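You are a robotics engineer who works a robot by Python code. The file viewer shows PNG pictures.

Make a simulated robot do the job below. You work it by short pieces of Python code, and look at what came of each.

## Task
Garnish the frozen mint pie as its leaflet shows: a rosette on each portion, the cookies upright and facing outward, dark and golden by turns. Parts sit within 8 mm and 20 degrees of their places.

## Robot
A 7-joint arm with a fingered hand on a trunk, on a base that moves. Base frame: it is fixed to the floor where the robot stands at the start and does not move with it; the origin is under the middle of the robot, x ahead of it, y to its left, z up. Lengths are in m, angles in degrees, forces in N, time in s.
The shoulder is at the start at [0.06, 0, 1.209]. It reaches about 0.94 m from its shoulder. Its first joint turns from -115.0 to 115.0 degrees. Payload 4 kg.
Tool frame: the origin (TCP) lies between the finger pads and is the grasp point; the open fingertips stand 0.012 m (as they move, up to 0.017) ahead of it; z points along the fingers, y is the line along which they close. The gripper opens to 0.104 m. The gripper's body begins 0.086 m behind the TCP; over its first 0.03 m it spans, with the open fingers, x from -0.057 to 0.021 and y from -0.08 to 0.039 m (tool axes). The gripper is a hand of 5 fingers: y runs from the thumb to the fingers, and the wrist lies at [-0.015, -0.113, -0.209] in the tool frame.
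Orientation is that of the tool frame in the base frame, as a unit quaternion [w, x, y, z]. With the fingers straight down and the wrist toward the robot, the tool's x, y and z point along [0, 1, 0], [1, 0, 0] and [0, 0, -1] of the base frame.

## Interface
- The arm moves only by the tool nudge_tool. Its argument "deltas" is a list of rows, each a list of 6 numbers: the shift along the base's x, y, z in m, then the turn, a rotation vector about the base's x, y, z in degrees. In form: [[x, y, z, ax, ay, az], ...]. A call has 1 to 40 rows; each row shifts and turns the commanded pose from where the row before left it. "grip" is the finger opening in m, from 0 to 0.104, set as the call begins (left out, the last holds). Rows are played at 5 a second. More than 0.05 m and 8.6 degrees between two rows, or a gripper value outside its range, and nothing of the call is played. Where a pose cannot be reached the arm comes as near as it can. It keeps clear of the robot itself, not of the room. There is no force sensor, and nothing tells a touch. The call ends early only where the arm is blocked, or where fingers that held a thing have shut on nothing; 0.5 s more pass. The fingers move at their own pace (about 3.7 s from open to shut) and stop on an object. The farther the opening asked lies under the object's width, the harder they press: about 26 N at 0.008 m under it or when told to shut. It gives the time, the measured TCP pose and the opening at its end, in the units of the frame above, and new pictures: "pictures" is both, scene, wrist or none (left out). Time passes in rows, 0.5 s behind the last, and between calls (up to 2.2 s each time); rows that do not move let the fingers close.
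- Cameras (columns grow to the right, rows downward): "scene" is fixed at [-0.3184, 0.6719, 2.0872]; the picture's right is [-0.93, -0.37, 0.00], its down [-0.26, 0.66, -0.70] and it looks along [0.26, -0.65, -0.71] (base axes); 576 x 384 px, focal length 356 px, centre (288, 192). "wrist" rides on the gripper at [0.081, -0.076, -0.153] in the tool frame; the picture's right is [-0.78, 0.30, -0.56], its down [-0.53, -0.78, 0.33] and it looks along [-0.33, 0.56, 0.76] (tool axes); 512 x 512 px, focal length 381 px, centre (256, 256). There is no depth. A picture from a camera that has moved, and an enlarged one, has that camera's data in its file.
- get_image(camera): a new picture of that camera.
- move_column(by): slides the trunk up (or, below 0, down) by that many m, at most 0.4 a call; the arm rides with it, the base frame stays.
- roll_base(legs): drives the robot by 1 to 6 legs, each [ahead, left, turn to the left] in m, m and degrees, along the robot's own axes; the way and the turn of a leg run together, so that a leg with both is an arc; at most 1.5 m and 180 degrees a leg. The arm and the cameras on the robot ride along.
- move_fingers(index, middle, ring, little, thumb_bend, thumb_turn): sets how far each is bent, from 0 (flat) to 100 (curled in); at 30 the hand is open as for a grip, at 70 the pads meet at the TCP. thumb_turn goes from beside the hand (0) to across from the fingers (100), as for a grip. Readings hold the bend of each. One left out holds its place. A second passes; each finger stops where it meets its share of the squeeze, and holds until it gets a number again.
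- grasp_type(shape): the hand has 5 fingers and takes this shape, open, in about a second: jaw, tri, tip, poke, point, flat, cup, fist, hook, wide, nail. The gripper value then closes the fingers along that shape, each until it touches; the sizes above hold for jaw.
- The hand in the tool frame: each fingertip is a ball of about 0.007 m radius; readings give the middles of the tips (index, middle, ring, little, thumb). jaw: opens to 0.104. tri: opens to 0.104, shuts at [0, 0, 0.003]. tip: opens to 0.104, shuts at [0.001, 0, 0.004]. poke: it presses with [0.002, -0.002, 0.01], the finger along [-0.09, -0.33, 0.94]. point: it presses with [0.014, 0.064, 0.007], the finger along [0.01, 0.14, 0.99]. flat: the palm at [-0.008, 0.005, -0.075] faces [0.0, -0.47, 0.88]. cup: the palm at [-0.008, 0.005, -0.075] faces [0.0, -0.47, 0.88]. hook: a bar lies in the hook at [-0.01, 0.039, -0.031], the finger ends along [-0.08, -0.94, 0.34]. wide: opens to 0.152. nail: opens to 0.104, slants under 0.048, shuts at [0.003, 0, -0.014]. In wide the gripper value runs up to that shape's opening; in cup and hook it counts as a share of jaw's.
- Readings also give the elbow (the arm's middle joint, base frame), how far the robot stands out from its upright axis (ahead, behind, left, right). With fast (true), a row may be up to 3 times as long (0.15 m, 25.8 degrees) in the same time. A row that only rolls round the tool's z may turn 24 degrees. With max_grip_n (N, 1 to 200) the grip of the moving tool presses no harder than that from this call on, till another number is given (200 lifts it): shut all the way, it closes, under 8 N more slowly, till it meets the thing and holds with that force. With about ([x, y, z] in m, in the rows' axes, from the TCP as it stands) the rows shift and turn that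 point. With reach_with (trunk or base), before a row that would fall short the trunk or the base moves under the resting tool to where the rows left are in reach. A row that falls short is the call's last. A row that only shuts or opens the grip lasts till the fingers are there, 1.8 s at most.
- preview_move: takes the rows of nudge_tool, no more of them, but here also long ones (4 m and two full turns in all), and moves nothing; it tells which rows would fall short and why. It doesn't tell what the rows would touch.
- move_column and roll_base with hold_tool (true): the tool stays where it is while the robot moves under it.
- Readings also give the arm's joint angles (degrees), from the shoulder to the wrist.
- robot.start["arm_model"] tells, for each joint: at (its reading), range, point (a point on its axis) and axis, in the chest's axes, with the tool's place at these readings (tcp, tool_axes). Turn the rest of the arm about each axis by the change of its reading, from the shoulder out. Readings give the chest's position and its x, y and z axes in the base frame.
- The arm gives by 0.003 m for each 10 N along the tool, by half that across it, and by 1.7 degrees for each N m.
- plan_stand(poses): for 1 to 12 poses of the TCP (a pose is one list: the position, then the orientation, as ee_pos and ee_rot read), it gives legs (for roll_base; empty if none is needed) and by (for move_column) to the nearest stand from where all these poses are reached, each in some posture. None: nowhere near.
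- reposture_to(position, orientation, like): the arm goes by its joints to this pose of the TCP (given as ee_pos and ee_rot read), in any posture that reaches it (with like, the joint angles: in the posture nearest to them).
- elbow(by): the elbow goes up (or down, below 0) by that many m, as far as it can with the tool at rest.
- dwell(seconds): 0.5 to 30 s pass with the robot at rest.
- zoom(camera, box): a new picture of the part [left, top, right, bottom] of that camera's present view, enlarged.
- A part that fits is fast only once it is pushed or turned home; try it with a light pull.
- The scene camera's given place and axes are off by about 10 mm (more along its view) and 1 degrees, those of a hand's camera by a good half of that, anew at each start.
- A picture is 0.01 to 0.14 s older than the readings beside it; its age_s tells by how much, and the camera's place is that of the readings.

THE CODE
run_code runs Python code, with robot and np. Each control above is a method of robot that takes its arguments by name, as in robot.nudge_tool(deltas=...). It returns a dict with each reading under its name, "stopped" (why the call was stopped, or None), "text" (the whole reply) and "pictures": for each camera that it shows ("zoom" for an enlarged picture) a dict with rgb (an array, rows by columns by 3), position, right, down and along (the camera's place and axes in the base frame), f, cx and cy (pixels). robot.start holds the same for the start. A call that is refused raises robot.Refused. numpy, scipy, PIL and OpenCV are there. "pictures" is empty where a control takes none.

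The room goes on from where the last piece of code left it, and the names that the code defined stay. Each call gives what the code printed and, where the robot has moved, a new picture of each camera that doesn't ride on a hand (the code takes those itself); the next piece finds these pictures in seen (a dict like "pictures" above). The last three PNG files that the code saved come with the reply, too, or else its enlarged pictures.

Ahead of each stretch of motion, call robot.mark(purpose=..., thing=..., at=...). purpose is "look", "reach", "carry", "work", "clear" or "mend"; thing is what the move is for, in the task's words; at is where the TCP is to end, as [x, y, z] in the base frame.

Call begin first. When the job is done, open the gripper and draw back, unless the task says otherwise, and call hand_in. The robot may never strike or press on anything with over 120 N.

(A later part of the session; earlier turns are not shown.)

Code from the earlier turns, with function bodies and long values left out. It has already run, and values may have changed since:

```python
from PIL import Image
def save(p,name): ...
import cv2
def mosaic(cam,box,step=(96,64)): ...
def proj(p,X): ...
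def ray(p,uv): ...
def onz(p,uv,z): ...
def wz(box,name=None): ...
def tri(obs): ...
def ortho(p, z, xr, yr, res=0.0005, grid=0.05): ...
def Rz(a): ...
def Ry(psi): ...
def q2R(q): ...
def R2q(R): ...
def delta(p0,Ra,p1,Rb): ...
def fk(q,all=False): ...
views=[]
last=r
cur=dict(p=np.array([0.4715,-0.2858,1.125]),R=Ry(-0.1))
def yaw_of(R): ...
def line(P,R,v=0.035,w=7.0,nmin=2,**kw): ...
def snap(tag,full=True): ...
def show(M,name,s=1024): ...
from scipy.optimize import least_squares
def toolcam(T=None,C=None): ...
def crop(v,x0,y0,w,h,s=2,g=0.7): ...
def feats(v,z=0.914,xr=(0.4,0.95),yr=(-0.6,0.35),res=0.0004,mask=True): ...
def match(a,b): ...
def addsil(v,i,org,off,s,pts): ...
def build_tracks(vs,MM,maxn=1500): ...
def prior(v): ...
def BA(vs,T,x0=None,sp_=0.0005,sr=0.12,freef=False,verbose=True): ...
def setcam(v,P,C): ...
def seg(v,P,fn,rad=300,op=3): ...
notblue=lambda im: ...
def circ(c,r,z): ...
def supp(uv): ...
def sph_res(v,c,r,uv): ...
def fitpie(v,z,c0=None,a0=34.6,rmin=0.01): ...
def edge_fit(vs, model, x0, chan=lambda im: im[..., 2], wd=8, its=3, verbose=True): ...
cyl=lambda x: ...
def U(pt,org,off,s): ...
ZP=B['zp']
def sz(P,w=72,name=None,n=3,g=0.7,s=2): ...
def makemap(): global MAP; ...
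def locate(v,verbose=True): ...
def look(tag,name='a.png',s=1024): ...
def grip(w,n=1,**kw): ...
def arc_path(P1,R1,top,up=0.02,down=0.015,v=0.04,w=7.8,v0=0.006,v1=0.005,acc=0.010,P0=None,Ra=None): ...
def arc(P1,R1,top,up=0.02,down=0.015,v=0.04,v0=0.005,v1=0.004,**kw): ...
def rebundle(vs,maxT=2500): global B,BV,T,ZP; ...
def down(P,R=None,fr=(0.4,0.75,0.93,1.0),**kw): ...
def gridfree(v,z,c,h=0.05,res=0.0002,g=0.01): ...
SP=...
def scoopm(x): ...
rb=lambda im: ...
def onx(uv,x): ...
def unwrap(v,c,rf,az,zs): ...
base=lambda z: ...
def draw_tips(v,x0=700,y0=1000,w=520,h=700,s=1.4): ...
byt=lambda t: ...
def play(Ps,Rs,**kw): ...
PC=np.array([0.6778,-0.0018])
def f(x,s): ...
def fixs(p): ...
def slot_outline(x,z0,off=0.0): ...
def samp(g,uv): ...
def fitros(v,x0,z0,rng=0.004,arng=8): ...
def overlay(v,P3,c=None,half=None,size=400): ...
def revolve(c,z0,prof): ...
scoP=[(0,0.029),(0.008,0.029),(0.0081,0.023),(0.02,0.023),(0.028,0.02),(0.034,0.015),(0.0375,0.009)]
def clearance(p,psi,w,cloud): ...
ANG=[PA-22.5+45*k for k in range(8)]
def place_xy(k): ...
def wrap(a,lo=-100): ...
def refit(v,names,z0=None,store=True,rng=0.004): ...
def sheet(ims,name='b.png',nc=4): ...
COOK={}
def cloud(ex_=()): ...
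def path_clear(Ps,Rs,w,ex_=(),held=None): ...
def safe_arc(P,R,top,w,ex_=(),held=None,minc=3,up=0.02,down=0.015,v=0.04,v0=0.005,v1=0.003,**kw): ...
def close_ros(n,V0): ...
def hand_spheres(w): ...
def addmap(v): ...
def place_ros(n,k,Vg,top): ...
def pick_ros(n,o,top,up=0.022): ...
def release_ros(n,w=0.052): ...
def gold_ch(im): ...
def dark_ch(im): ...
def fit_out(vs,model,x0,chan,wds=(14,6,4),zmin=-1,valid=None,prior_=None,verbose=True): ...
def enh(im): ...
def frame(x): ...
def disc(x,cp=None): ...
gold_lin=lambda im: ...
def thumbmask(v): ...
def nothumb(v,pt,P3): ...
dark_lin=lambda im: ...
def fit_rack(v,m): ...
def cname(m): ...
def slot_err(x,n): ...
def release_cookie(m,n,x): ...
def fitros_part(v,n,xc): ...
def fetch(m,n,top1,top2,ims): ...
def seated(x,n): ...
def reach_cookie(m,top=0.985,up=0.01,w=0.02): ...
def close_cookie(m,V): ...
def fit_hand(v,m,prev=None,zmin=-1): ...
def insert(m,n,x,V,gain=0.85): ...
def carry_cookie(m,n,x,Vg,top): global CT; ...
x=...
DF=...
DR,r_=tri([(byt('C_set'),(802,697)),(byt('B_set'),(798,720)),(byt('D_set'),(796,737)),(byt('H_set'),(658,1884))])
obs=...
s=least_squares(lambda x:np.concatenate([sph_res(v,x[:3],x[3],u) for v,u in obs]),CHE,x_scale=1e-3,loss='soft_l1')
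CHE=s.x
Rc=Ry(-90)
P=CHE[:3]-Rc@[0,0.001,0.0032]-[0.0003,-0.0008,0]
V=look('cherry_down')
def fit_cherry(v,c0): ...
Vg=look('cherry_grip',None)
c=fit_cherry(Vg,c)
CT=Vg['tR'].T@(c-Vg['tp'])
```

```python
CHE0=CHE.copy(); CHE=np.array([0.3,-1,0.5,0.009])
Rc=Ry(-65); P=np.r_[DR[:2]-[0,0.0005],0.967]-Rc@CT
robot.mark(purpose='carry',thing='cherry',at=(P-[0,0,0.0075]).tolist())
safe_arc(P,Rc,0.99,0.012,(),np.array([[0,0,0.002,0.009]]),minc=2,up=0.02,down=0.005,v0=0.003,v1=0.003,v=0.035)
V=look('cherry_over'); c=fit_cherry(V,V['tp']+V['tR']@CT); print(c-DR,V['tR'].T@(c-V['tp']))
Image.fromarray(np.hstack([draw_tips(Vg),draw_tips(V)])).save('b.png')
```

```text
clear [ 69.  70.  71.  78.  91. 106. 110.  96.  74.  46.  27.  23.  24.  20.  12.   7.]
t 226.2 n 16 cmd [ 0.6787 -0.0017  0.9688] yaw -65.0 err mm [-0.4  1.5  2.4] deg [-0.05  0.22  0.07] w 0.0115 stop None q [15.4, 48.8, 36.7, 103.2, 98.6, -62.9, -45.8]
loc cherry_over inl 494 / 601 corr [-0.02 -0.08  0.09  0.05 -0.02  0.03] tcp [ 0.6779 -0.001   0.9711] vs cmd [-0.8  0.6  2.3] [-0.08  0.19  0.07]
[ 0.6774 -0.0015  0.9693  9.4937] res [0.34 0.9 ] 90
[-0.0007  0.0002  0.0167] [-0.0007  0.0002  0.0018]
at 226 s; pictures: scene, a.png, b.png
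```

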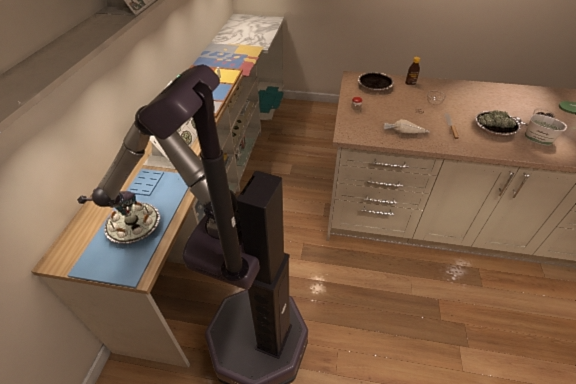

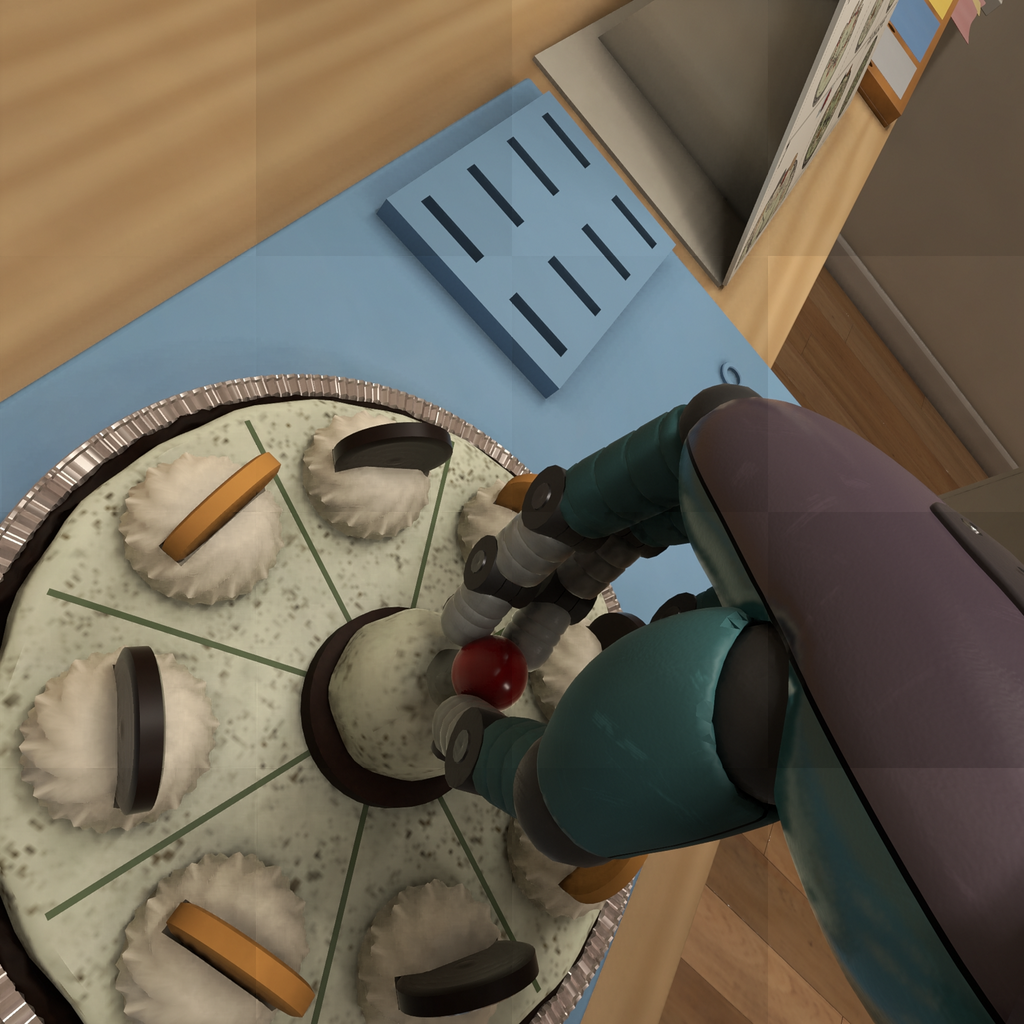

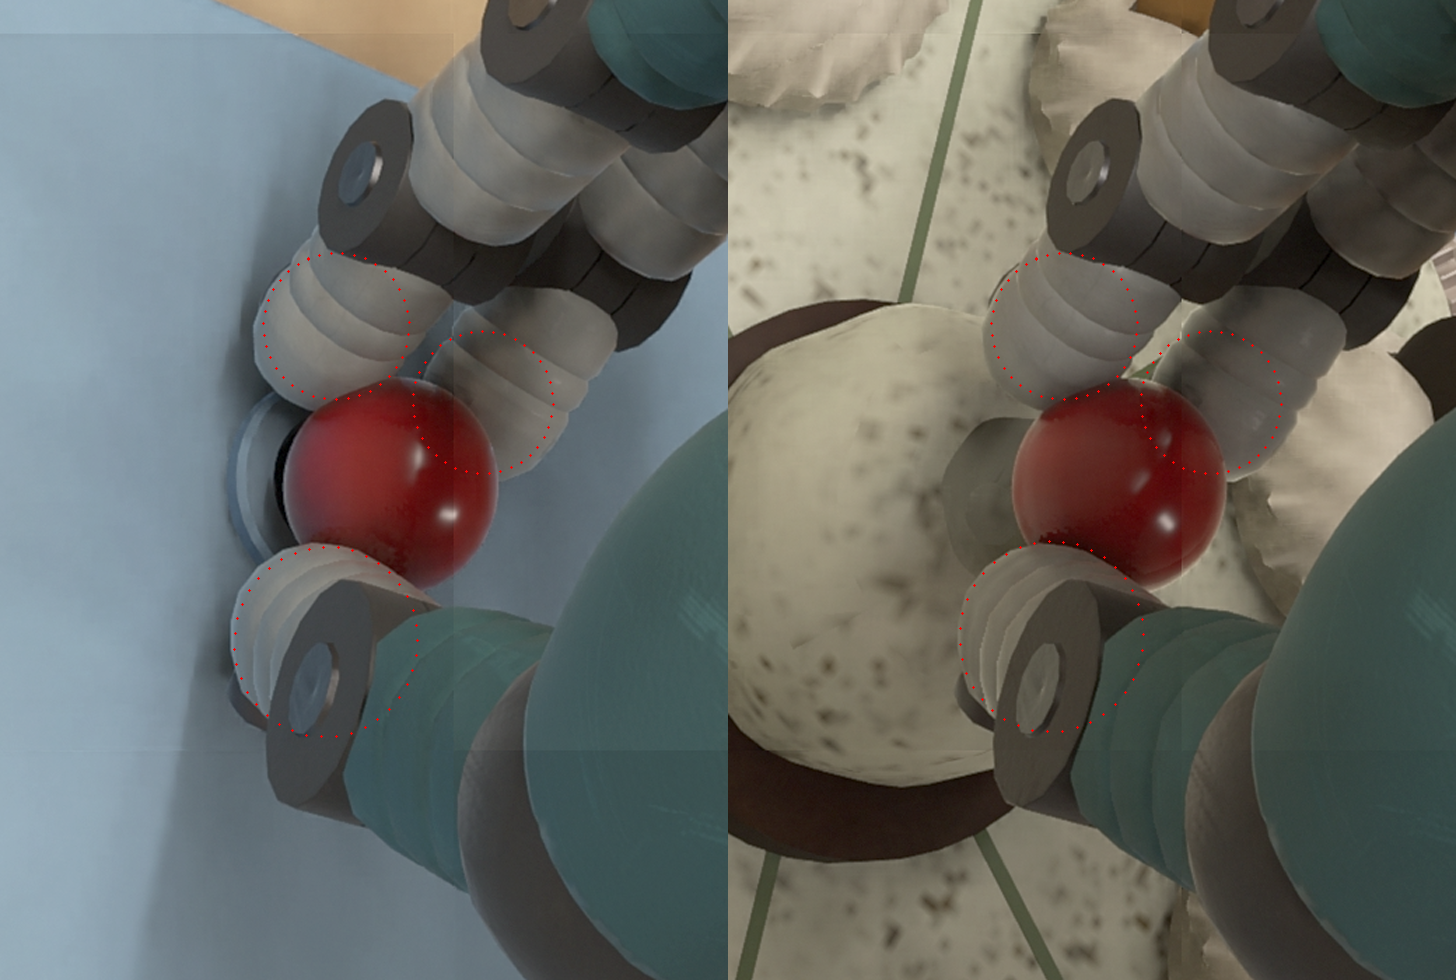

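```python
down(cur['p']+[0.0003,-0.0001,-0.0092],fr=(0.45,0.82,1.0))
V=look('cherry_set',None); c=fit_cherry(V,V['tp']+V['tR']@CT); print(c-DR)
Image.fromarray(draw_tips(V)).save('b.png')
assert np.linalg.norm((c-DR)[:2])<0.002 and c[2]<0.9608
robot.mark(purpose='clear',thing='cherry',at=[0.58,-0.06,1.06])
grip(0.032); V=look('cherry_rel')
```

```text
t 227.0 n 3 cmd [ 0.679  -0.0018  0.9596] yaw -65.0 err mm [0.6 2.5 3.9] deg [ 0.06  0.25 -0.04] w 0.0119 stop None q [14.9, 50.0, 36.0, 102.9, 97.6, -62.6, -44.7]
loc cherry_set inl 494 / 584 corr [-0.33 -0.28 -0.31 -0.02 -0.03  0.05] tcp [ 0.6785 -0.0009  0.9625] vs cmd [-0.4  0.9  2.9] [-0.04  0.08  0.03]
[ 0.678  -0.0013  0.9607  9.4999] res [0.35 1.13] 87
[-0.0001  0.0004  0.0081]
t 228.7 n 1 cmd [ 0.679  -0.0018  0.9596] yaw -65.0 err mm [0.3 2.  1.5] deg [ 0.06  0.25 -0.04] w 0.0328 stop None q [14.9, 50.2, 36.0, 103.0, 97.5, -62.4, -44.5]
[[0.0091, 0.0229, 0.0037], [-0.0081, 0.0242, 0.0032], [0.0001, -0.0239, 0.003]]
loc cherry_rel inl 394 / 484 corr [-0.09 -0.37  0.52  0.03 -0.06  0.07] tcp [ 0.6783 -0.0006  0.9604] vs cmd [-0.7  1.2  0.9] [-0.01  0.14  0.05]
at 229 s; pictures: scene, b.png, a.png
```

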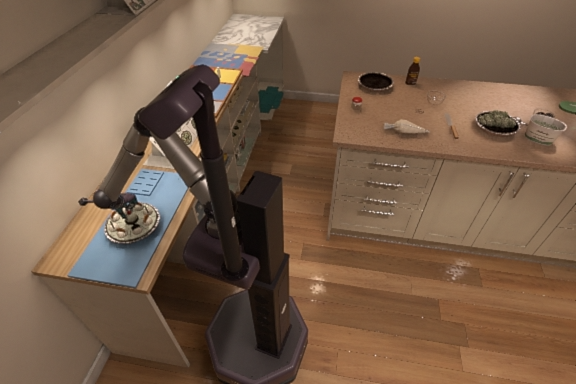

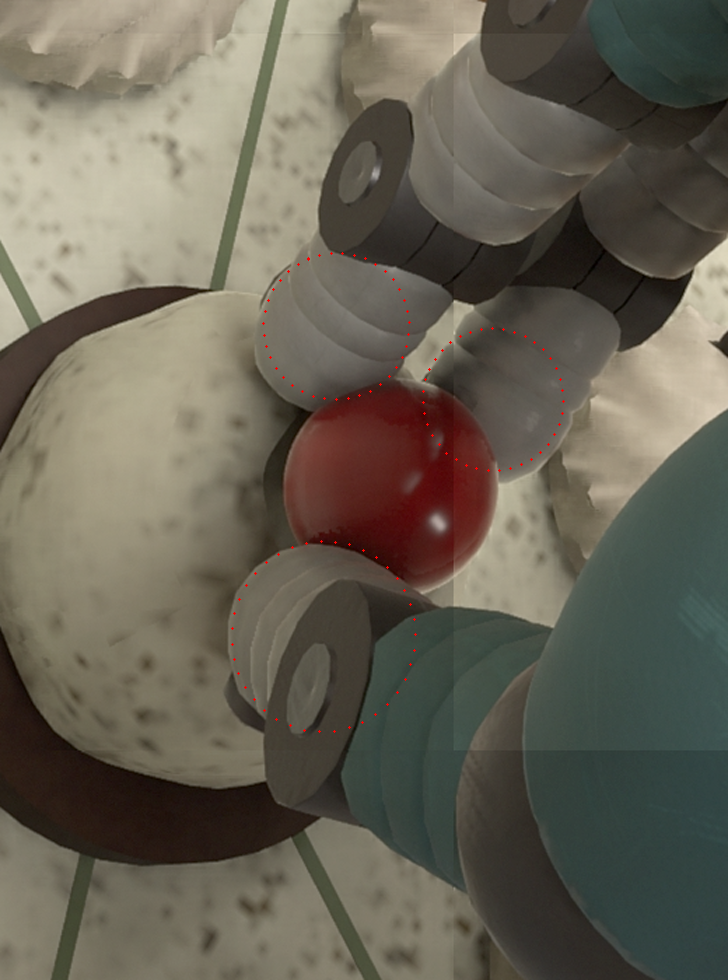

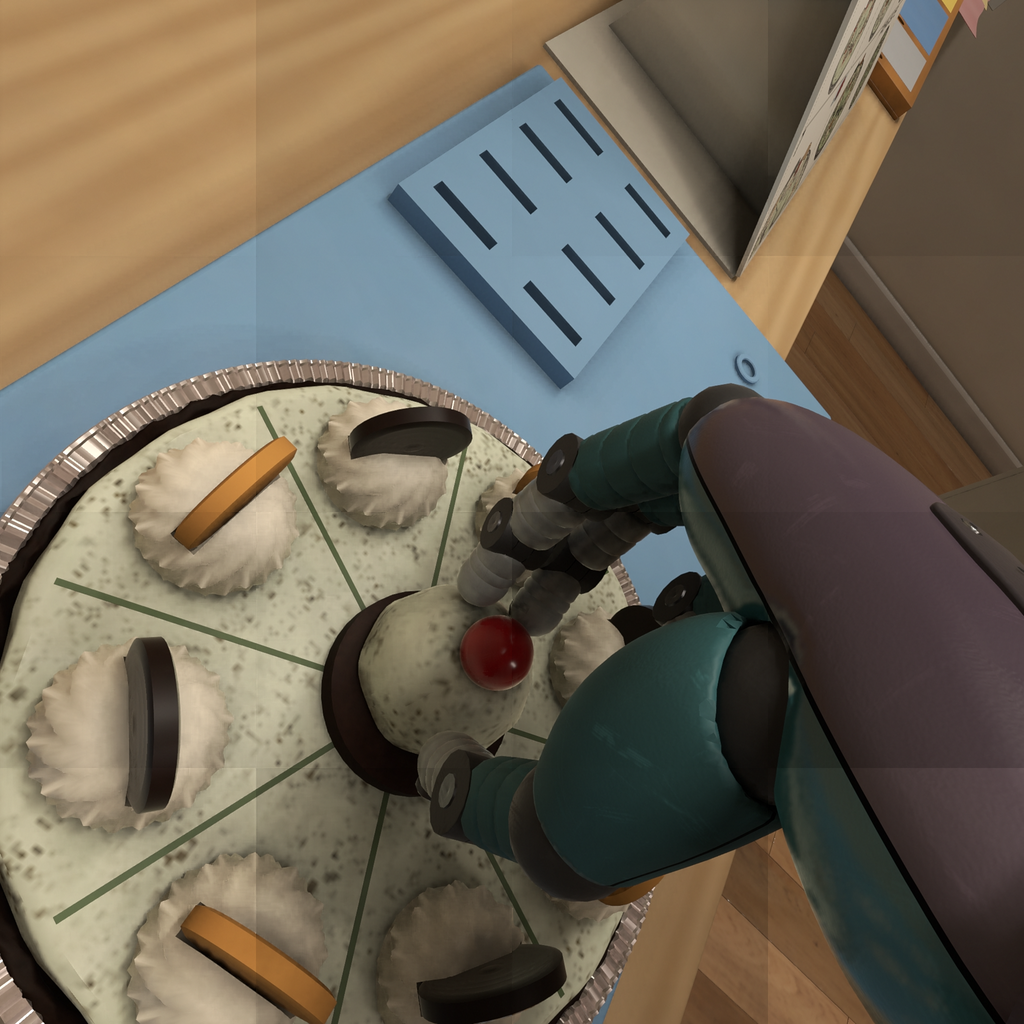

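```python
c0=onz(V,np.array([994.,1306]),0.957); c=fit_cherry(V,c0); print('cherry',c,c[:2]-PC)
vs=[byt('cherry_over'),byt('cherry_set'),V]
Image.fromarray(np.hstack([gridfree(v,ZP+0.0078,PC,0.05,0.0002)[:500] for v in vs])).save('a.png')
for v in vs:
    x=fit_out([v],lambda x:cyl([x[0],x[1],0.0289,ZP+0.0003,ZP+0.0078]),PC,dark_lin,wds=(24,10,4),valid=lambda v,pt,P3:(P3[:,:2]-PC)@np.array([0.4,0.92])>0.008); print('wafer',(x-PC)*1e3)
p=sz(np.r_[PC,0.94],72,'b.png')
```

```text
[ 0.6798 -0.0075  0.957   9.4275] res [0.31 0.56] 121
cherry [ 0.6798 -0.0075  0.957 ] [ 0.002  -0.0057]
[ 0.6763 -0.0015] res [0.15 0.25] 48
wafer [-1.4549  0.2774]
[ 0.6763 -0.0014] res [0.18 0.32] 49
wafer [-1.4702  0.3777]
[ 0.6775 -0.0041] res [0.18 0.28] 46
wafer [-0.3318 -2.3342]
at 229 s; pictures: a.png, b.png
```

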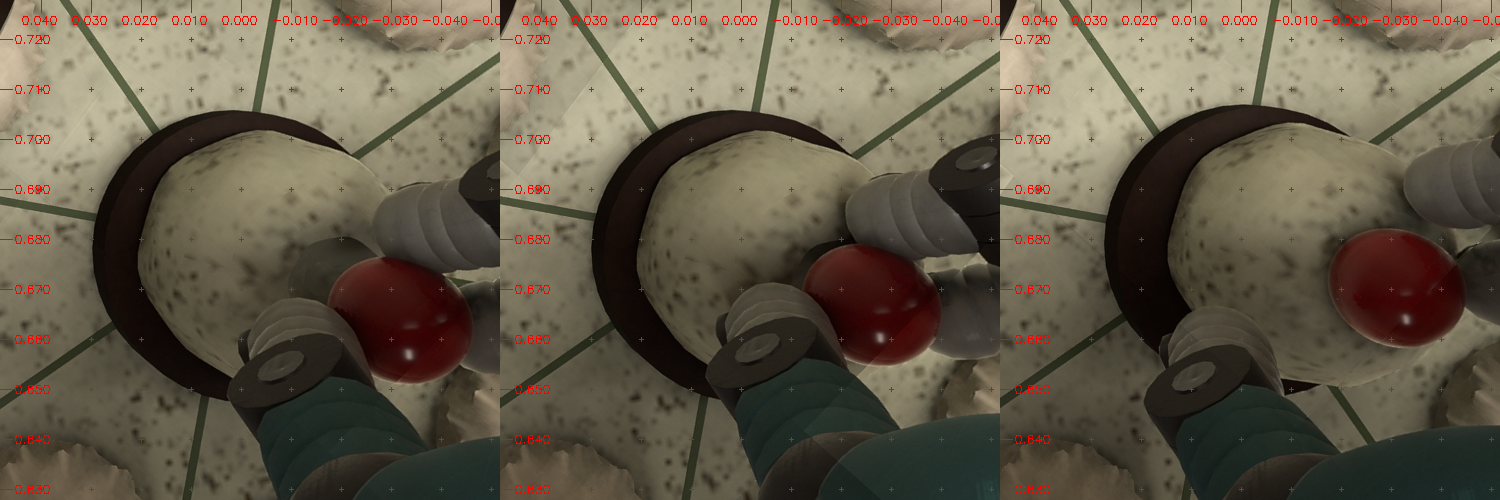

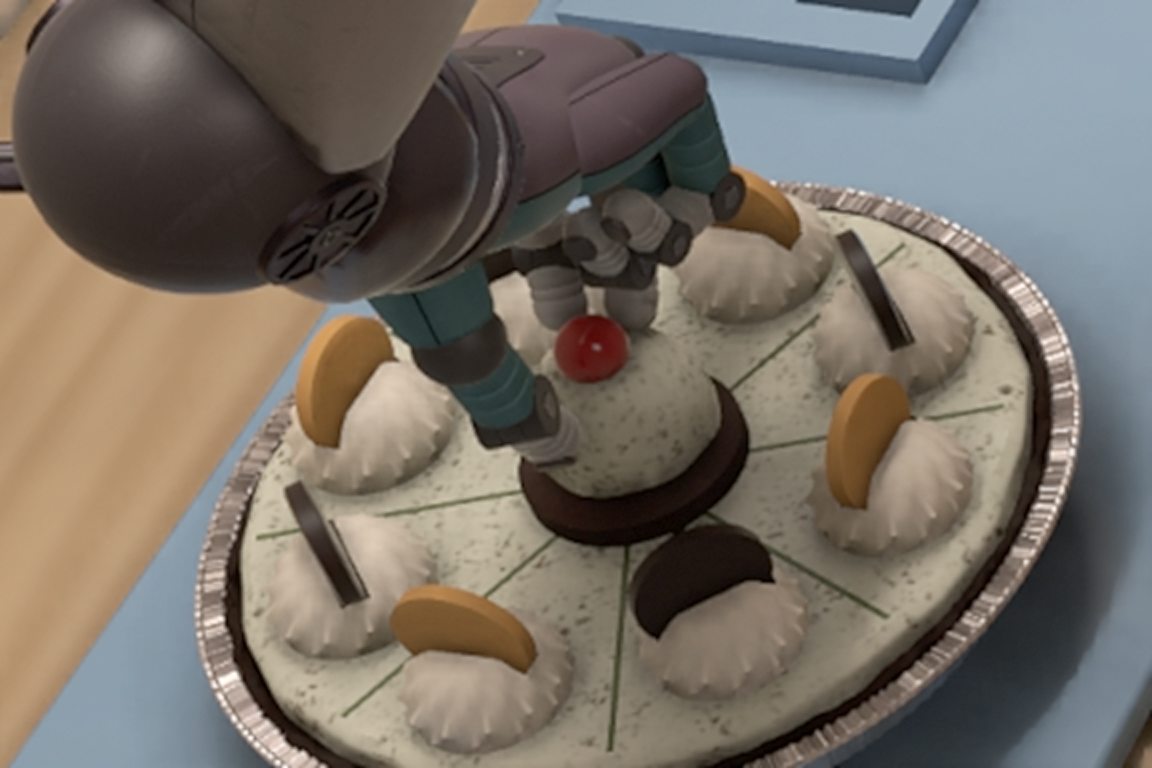

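```python
p=fixs(sz(np.r_[PC,0.94],72,n=6))
u=seg(p,c,lambda im:im[...,0]>2.2*im[...,1],rad=60); uw=seg(V,c,lambda im:im[...,0]>1.6*im[...,1],rad=120)
s=least_squares(lambda x:np.r_[sph_res(p,x[:3],x[3],u),sph_res(V,x[:3],x[4],uw)],np.r_[c,0.009,0.009],x_scale=1e-3,loss='soft_l1'); print(s.x,s.fun.std(),'offset mm',(s.x[:2]-PC)*1e3,np.linalg.norm(s.x[:2]-PC)*1e3)
# scoop shift from its speckles (same hand pose before/after)
va=byt('cherry_over'); zs=np.arange(0.008,0.022,0.0002); az=np.arange(20,100,0.5)
def unw(v,c,da):
    A,Zz=np.meshgrid(np.radians(az+da),zs); r=np.interp(Zz,[0.008,0.012,0.016,0.02,0.024],[0.0228,0.0226,0.0213,0.0196,0.0172])
    uv=proj(v,np.stack([c[0]+r*np.cos(A),c[1]+r*np.sin(A),0.9215+Zz],-1)).astype(np.float32)
    g=np.log(cv2.remap(v['rgb'][...,1].astype(np.float32),uv[...,0],uv[...,1],cv2.INTER_LINEAR).clip(1)); g=cv2.GaussianBlur(g,(0,0),1.5)-cv2.GaussianBlur(g,(0,0),6); return g/np.linalg.norm(g)
I0=unw(va,DR,0)
print(max(((I0*unw(V,DR[:2]+[a,b],d)).sum(),a,b,d) for a in np.arange(-0.001,0.005,0.0003) for b in np.arange(-0.009,-0.003,0.0003) for d in np.arange(-8,8.1,1)))
```

```text
[ 0.6798 -0.0079  0.9565  0.0085  0.0091] 0.23959147332289596 offset mm [ 2.0368 -6.1455] 6.474197157971403
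(np.float32(0.93737054), np.float64(0.0016999999999999993), np.float64(-0.006), np.float64(0.0))
at 229 s; pictures: 2067_zoom.png, 2068_zoom.png, 2069_zoom.png
```

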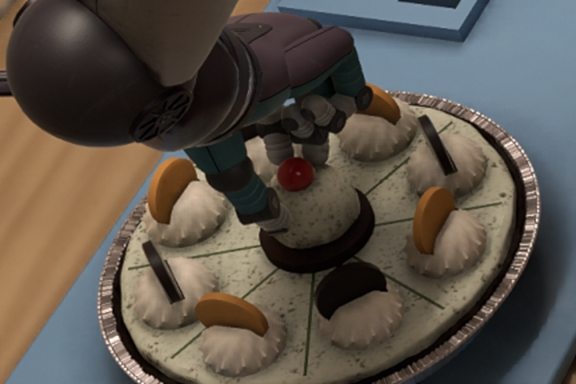

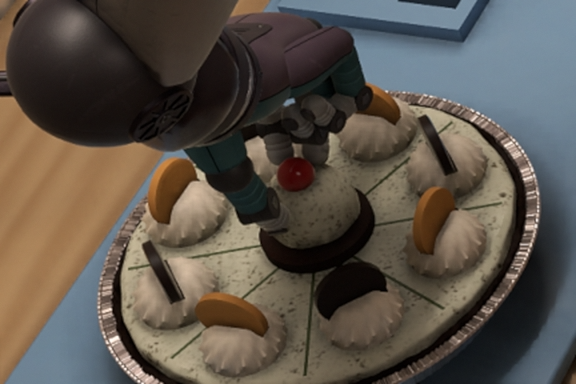

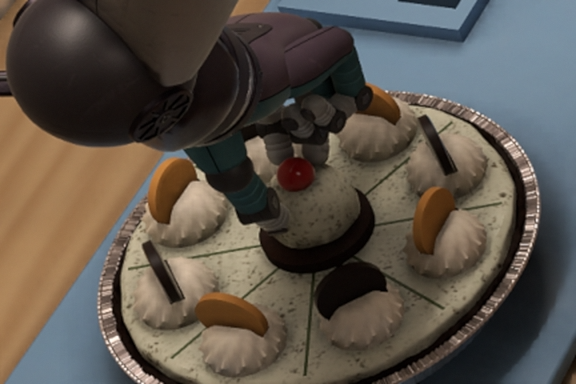

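```python
SC=np.array([0.6798,-0.0078]); Rm=Ry(-71.5); ey_=Rm[:2,1]
Pa=np.r_[SC-0.002*ey_,0.9372]; Pb=np.r_[PC+0.001*ey_-(0.0365-0.0279)*ey_,0.9372]; bias=np.array([-0.0005,0.0008,0.0005])
cl=cloud(); cl=cl[np.linalg.norm(cl[:,:2]-PC,axis=1)>0.04]
print([round(1e3*clearance(P,-71.5,0.06,cl),1) for P in (Pa,Pb)],1e3*clearance(Pa,-71.5,0.058,revolve(SC,ZP,scoP)))
robot.mark(purpose='mend',thing='mint scoop',at=Pb.tolist())
grip(0.058)
P0=cur['p'].copy(); d=Pa-bias-P0
Ps=[P0+d*[h,h,f] for h,f in ((0.7,0.15),(1,0.5),(1,0.85),(1,1))]
play(Ps,[Ry(-69.5)]+[Rm]*3)
V=look('mend_down'); c=fit_cherry(V,np.r_[SC,0.9567]); print((c[:2]-PC)*1e3,V['tR'].T@(c-V['tp']))
```

```text
[np.float64(4.5), np.float64(6.6)] 5.66280116481654
t 229.5 n 1 cmd [ 0.679  -0.0018  0.9596] yaw -65.0 err mm [0.4 2.1 1.7] deg [0.06 0.25 0.07] w 0.0553 stop None q [14.9, 50.2, 36.0, 103.0, 97.5, -62.4, -44.6]
[[0.0094, 0.035, 0.0035], [-0.0094, 0.0362, 0.0038], [0.0, -0.0374, 0.003]]
t 230.8 n 4 cmd [ 0.6797 -0.0067  0.9367] yaw -71.5 err mm [0.6 0.7 1.6] deg [ 0.13 -0.09  0.03] w 0.0552 stop None q [13.4, 54.0, 34.2, 100.0, 98.7, -64.2, -39.7]
loc mend_down inl 323 / 406 corr [-0.93  0.3   0.16  0.03  0.04  0.03] tcp [ 0.6794 -0.0058  0.9377] vs cmd [-0.3  0.9  1. ] [ 0.12 -0.11  0.1 ]
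[ 0.6795 -0.0071  0.9567  9.4633] res [0.26 0.42] 100
[ 1.6598 -5.3362] [-0.0003  0.0013 -0.019 ]
at 231 s; pictures: scene, a.png
```

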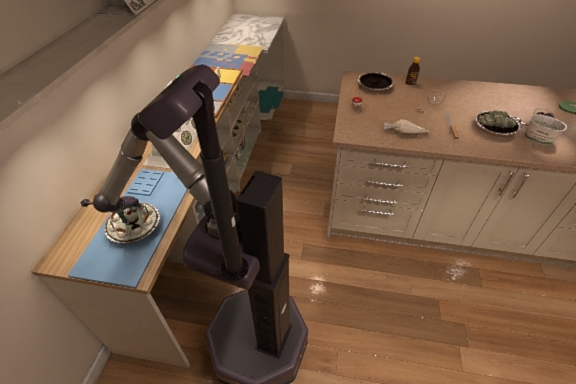

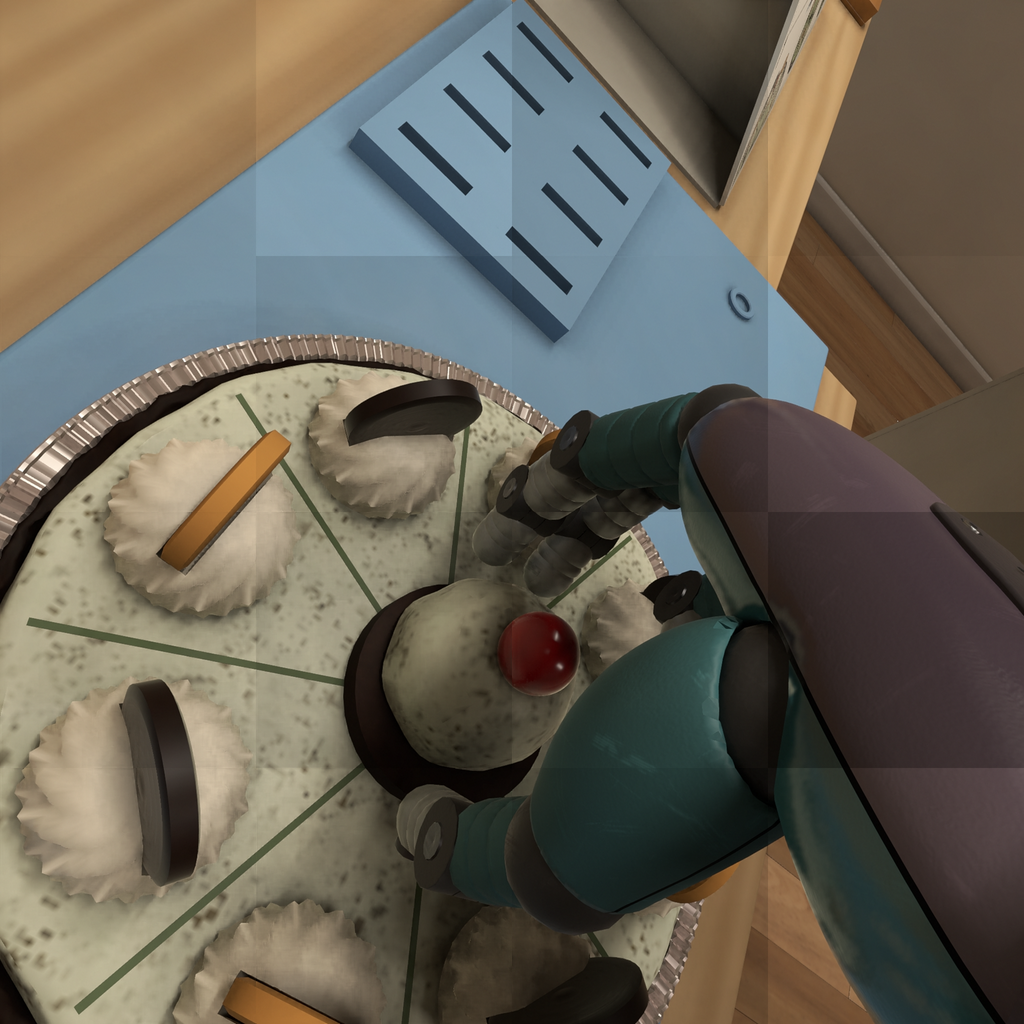

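```python
P0=cur['p'].copy()
play([P0-np.r_[ey_,0]*s_ for s_ in (0.003,0.0055,0.0075,0.0095,0.011,0.0115)],[Rm]*6)
V=look('mend_push'); c=fit_cherry(V,np.r_[PC+0.001*ey_,0.9567]); print((c[:2]-PC)*1e3,V['tR'].T@(c-V['tp']))
x=fit_out([V],lambda x:cyl([x[0],x[1],0.0289,ZP+0.0003,ZP+0.0078]),PC,dark_lin,wds=(24,10,4),valid=lambda v,pt,P3:((P3[:,:2]-PC)@np.array([0.4,0.92])>0.008)&nothumb(v,pt,P3)); print('wafer',(x-PC)*1e3)
```

```text
t 232.2 n 6 cmd [0.676  0.0042 0.9367] yaw -71.5 err mm [ 1.8  0.1 -0.4] deg [ 0.13 -0.09  0.03] w 0.0553 stop None q [12.3, 54.2, 34.5, 100.3, 99.0, -64.9, -38.7]
loc mend_push inl 323 / 402 corr [-0.86  0.01  0.8   0.01  0.01  0.07] tcp [0.6759 0.0041 0.9369] vs cmd [-0.1 -0.1  0.2] [ 0.08 -0.05  0.11]
[ 0.678  -0.0028  0.9567  9.4686] res [0.28 0.6 ] 118
[ 0.2198 -0.9966] [-0.0001  0.0072 -0.0198]
[ 0.6775 -0.0042] res [0.18 0.36] 45
wafer [-0.3499 -2.3507]
at 232 s; pictures: scene, a.png
```

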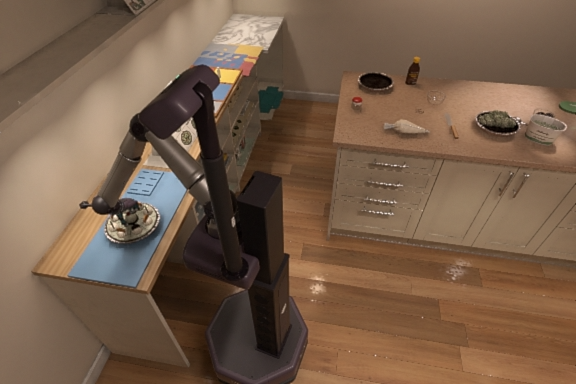

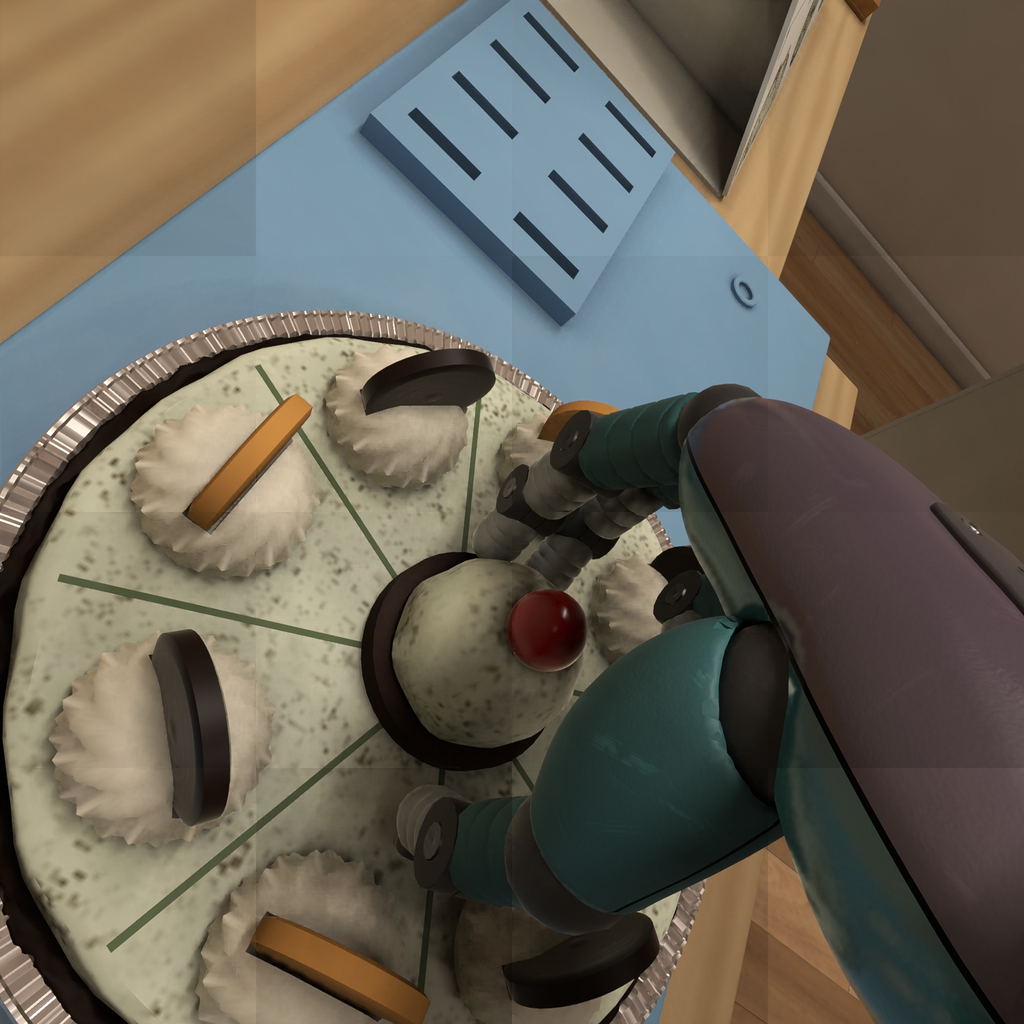

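```python
robot.mark(purpose='clear',thing='pie',at=[0.51,0.05,1.06])
P0=cur['p'].copy()
play([P0+np.r_[ey_*a,z] for a,z in ((0.003,0.002),(0.005,0.010),(0.006,0.024),(0.006,0.042),(0.006,0.058))],[Rm]*5)
line([0.51,0.05,1.06],Ry(-52),grip=0.104)
V=look('final','a.png')
print('pie',fitpie(V,ZP+0.0003,rmin=0.04))
for m,n,k in (('g0','A',0),('d1','G',1),('g2','E',2),('d2','F',3),('g1','C',4),('d0','B',5),('g3','D',6),('d3','H',7)):
    x0=np.r_[COOK[m][0],COOK[m][1]/1e3,0]
    x=fit_out([V],disc,x0,gold_lin if m[0]=='g' else dark_lin,wds=(10,6,4),zmin=ZP+0.022,prior_=lambda y:[(y[2]-ZP-0.0233)/0.0001,(y[3]-x0[3])/0.005,y[4]/0.005],verbose=False)
    print(m,'off mm %.1f'%(1e3*np.linalg.norm(x[:2]-place_xy(k))),'moved %.1f'%(1e3*np.linalg.norm(x[:2]-x0[:2])),'yaw err %.1f'%((x[3]*1e3-ANG[k])%180-90),'lean %.1f'%(x[4]*1e3))
c=fit_cherry(V,np.r_[PC,0.9567]); print('cherry',(c[:2]-PC)*1e3)
p=sz(np.r_[PC+[0,-0.1],0.94],180,'b.png')
```

```text
t 233.7 n 5 cmd [ 0.6779 -0.0015  0.9947] yaw -71.5 err mm [1.  1.7 0.7] deg [ 0.13 -0.09  0.03] w 0.0553 stop None q [15.2, 46.9, 37.9, 100.8, 104.6, -67.2, -45.6]
t 235.7 n 8 cmd [0.51 0.05 1.06] yaw -52.0 err mm [0.8 0.3 1.8] deg [ 0.18 -0.18 -0.19] w 0.0991 stop None q [21.9, 16.7, 55.1, 133.9, 112.8, -56.7, -46.4]
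loc final inl 808 / 886 corr [-0.68 -0.75 -0.65  0.    0.02  0.05] tcp [0.5092 0.0501 1.0613] vs cmd [-0.8  0.1  1.3] [ 0.11 -0.2  -0.13]
pie (array([ 0.6778, -0.0017, 34.8139]), 65, np.float64(0.06994996421826234))
g0 off mm 1.2 moved 0.2 yaw err -2.3 lean -0.5
d1 off mm 0.5 moved 0.8 yaw err -0.2 lean 1.2
g2 off mm 2.8 moved 0.8 yaw err 0.2 lean -0.2
d2 off mm 2.5 moved 0.2 yaw err 2.6 lean 0.1
g1 off mm 2.2 moved 0.4 yaw err 0.2 lean 0.1
d0 off mm 0.9 moved 0.8 yaw err -1.5 lean -0.5
g3 off mm 1.4 moved 0.8 yaw err -1.5 lean -0.1
d3 off mm 1.6 moved 0.5 yaw err 1.4 lean 0.5
[ 0.678  -0.0028  0.9567  9.3418] res [0.37 0.58] 121
cherry [ 0.1675 -0.9511]
at 236 s; pictures: scene, a.png, b.png
```

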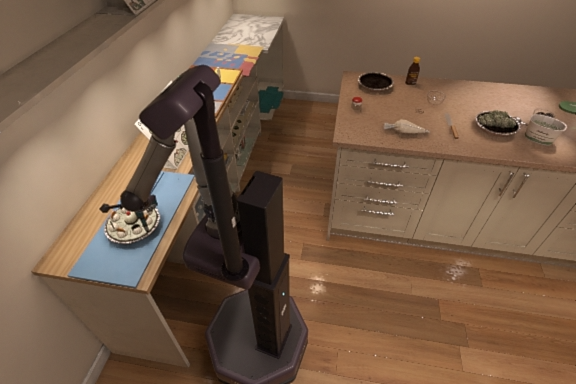

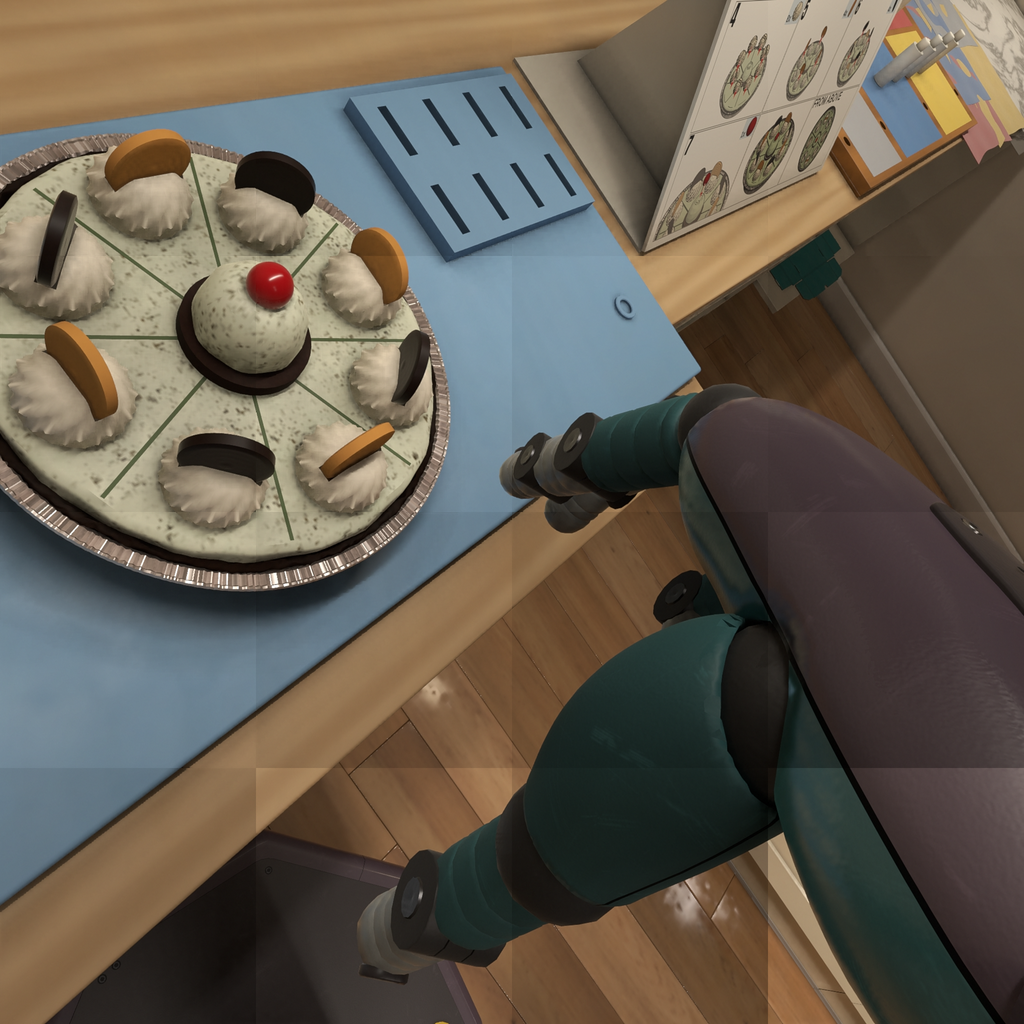

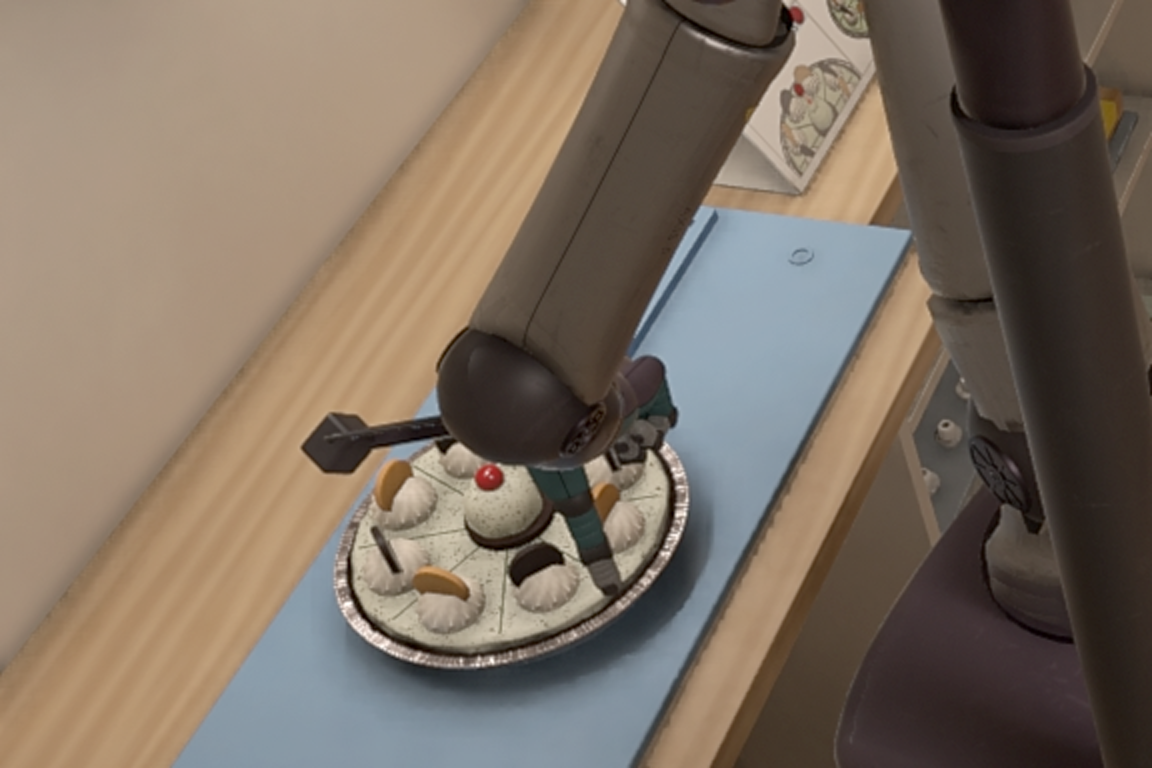

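Request:
hand_in()

```text
Handed in.
```

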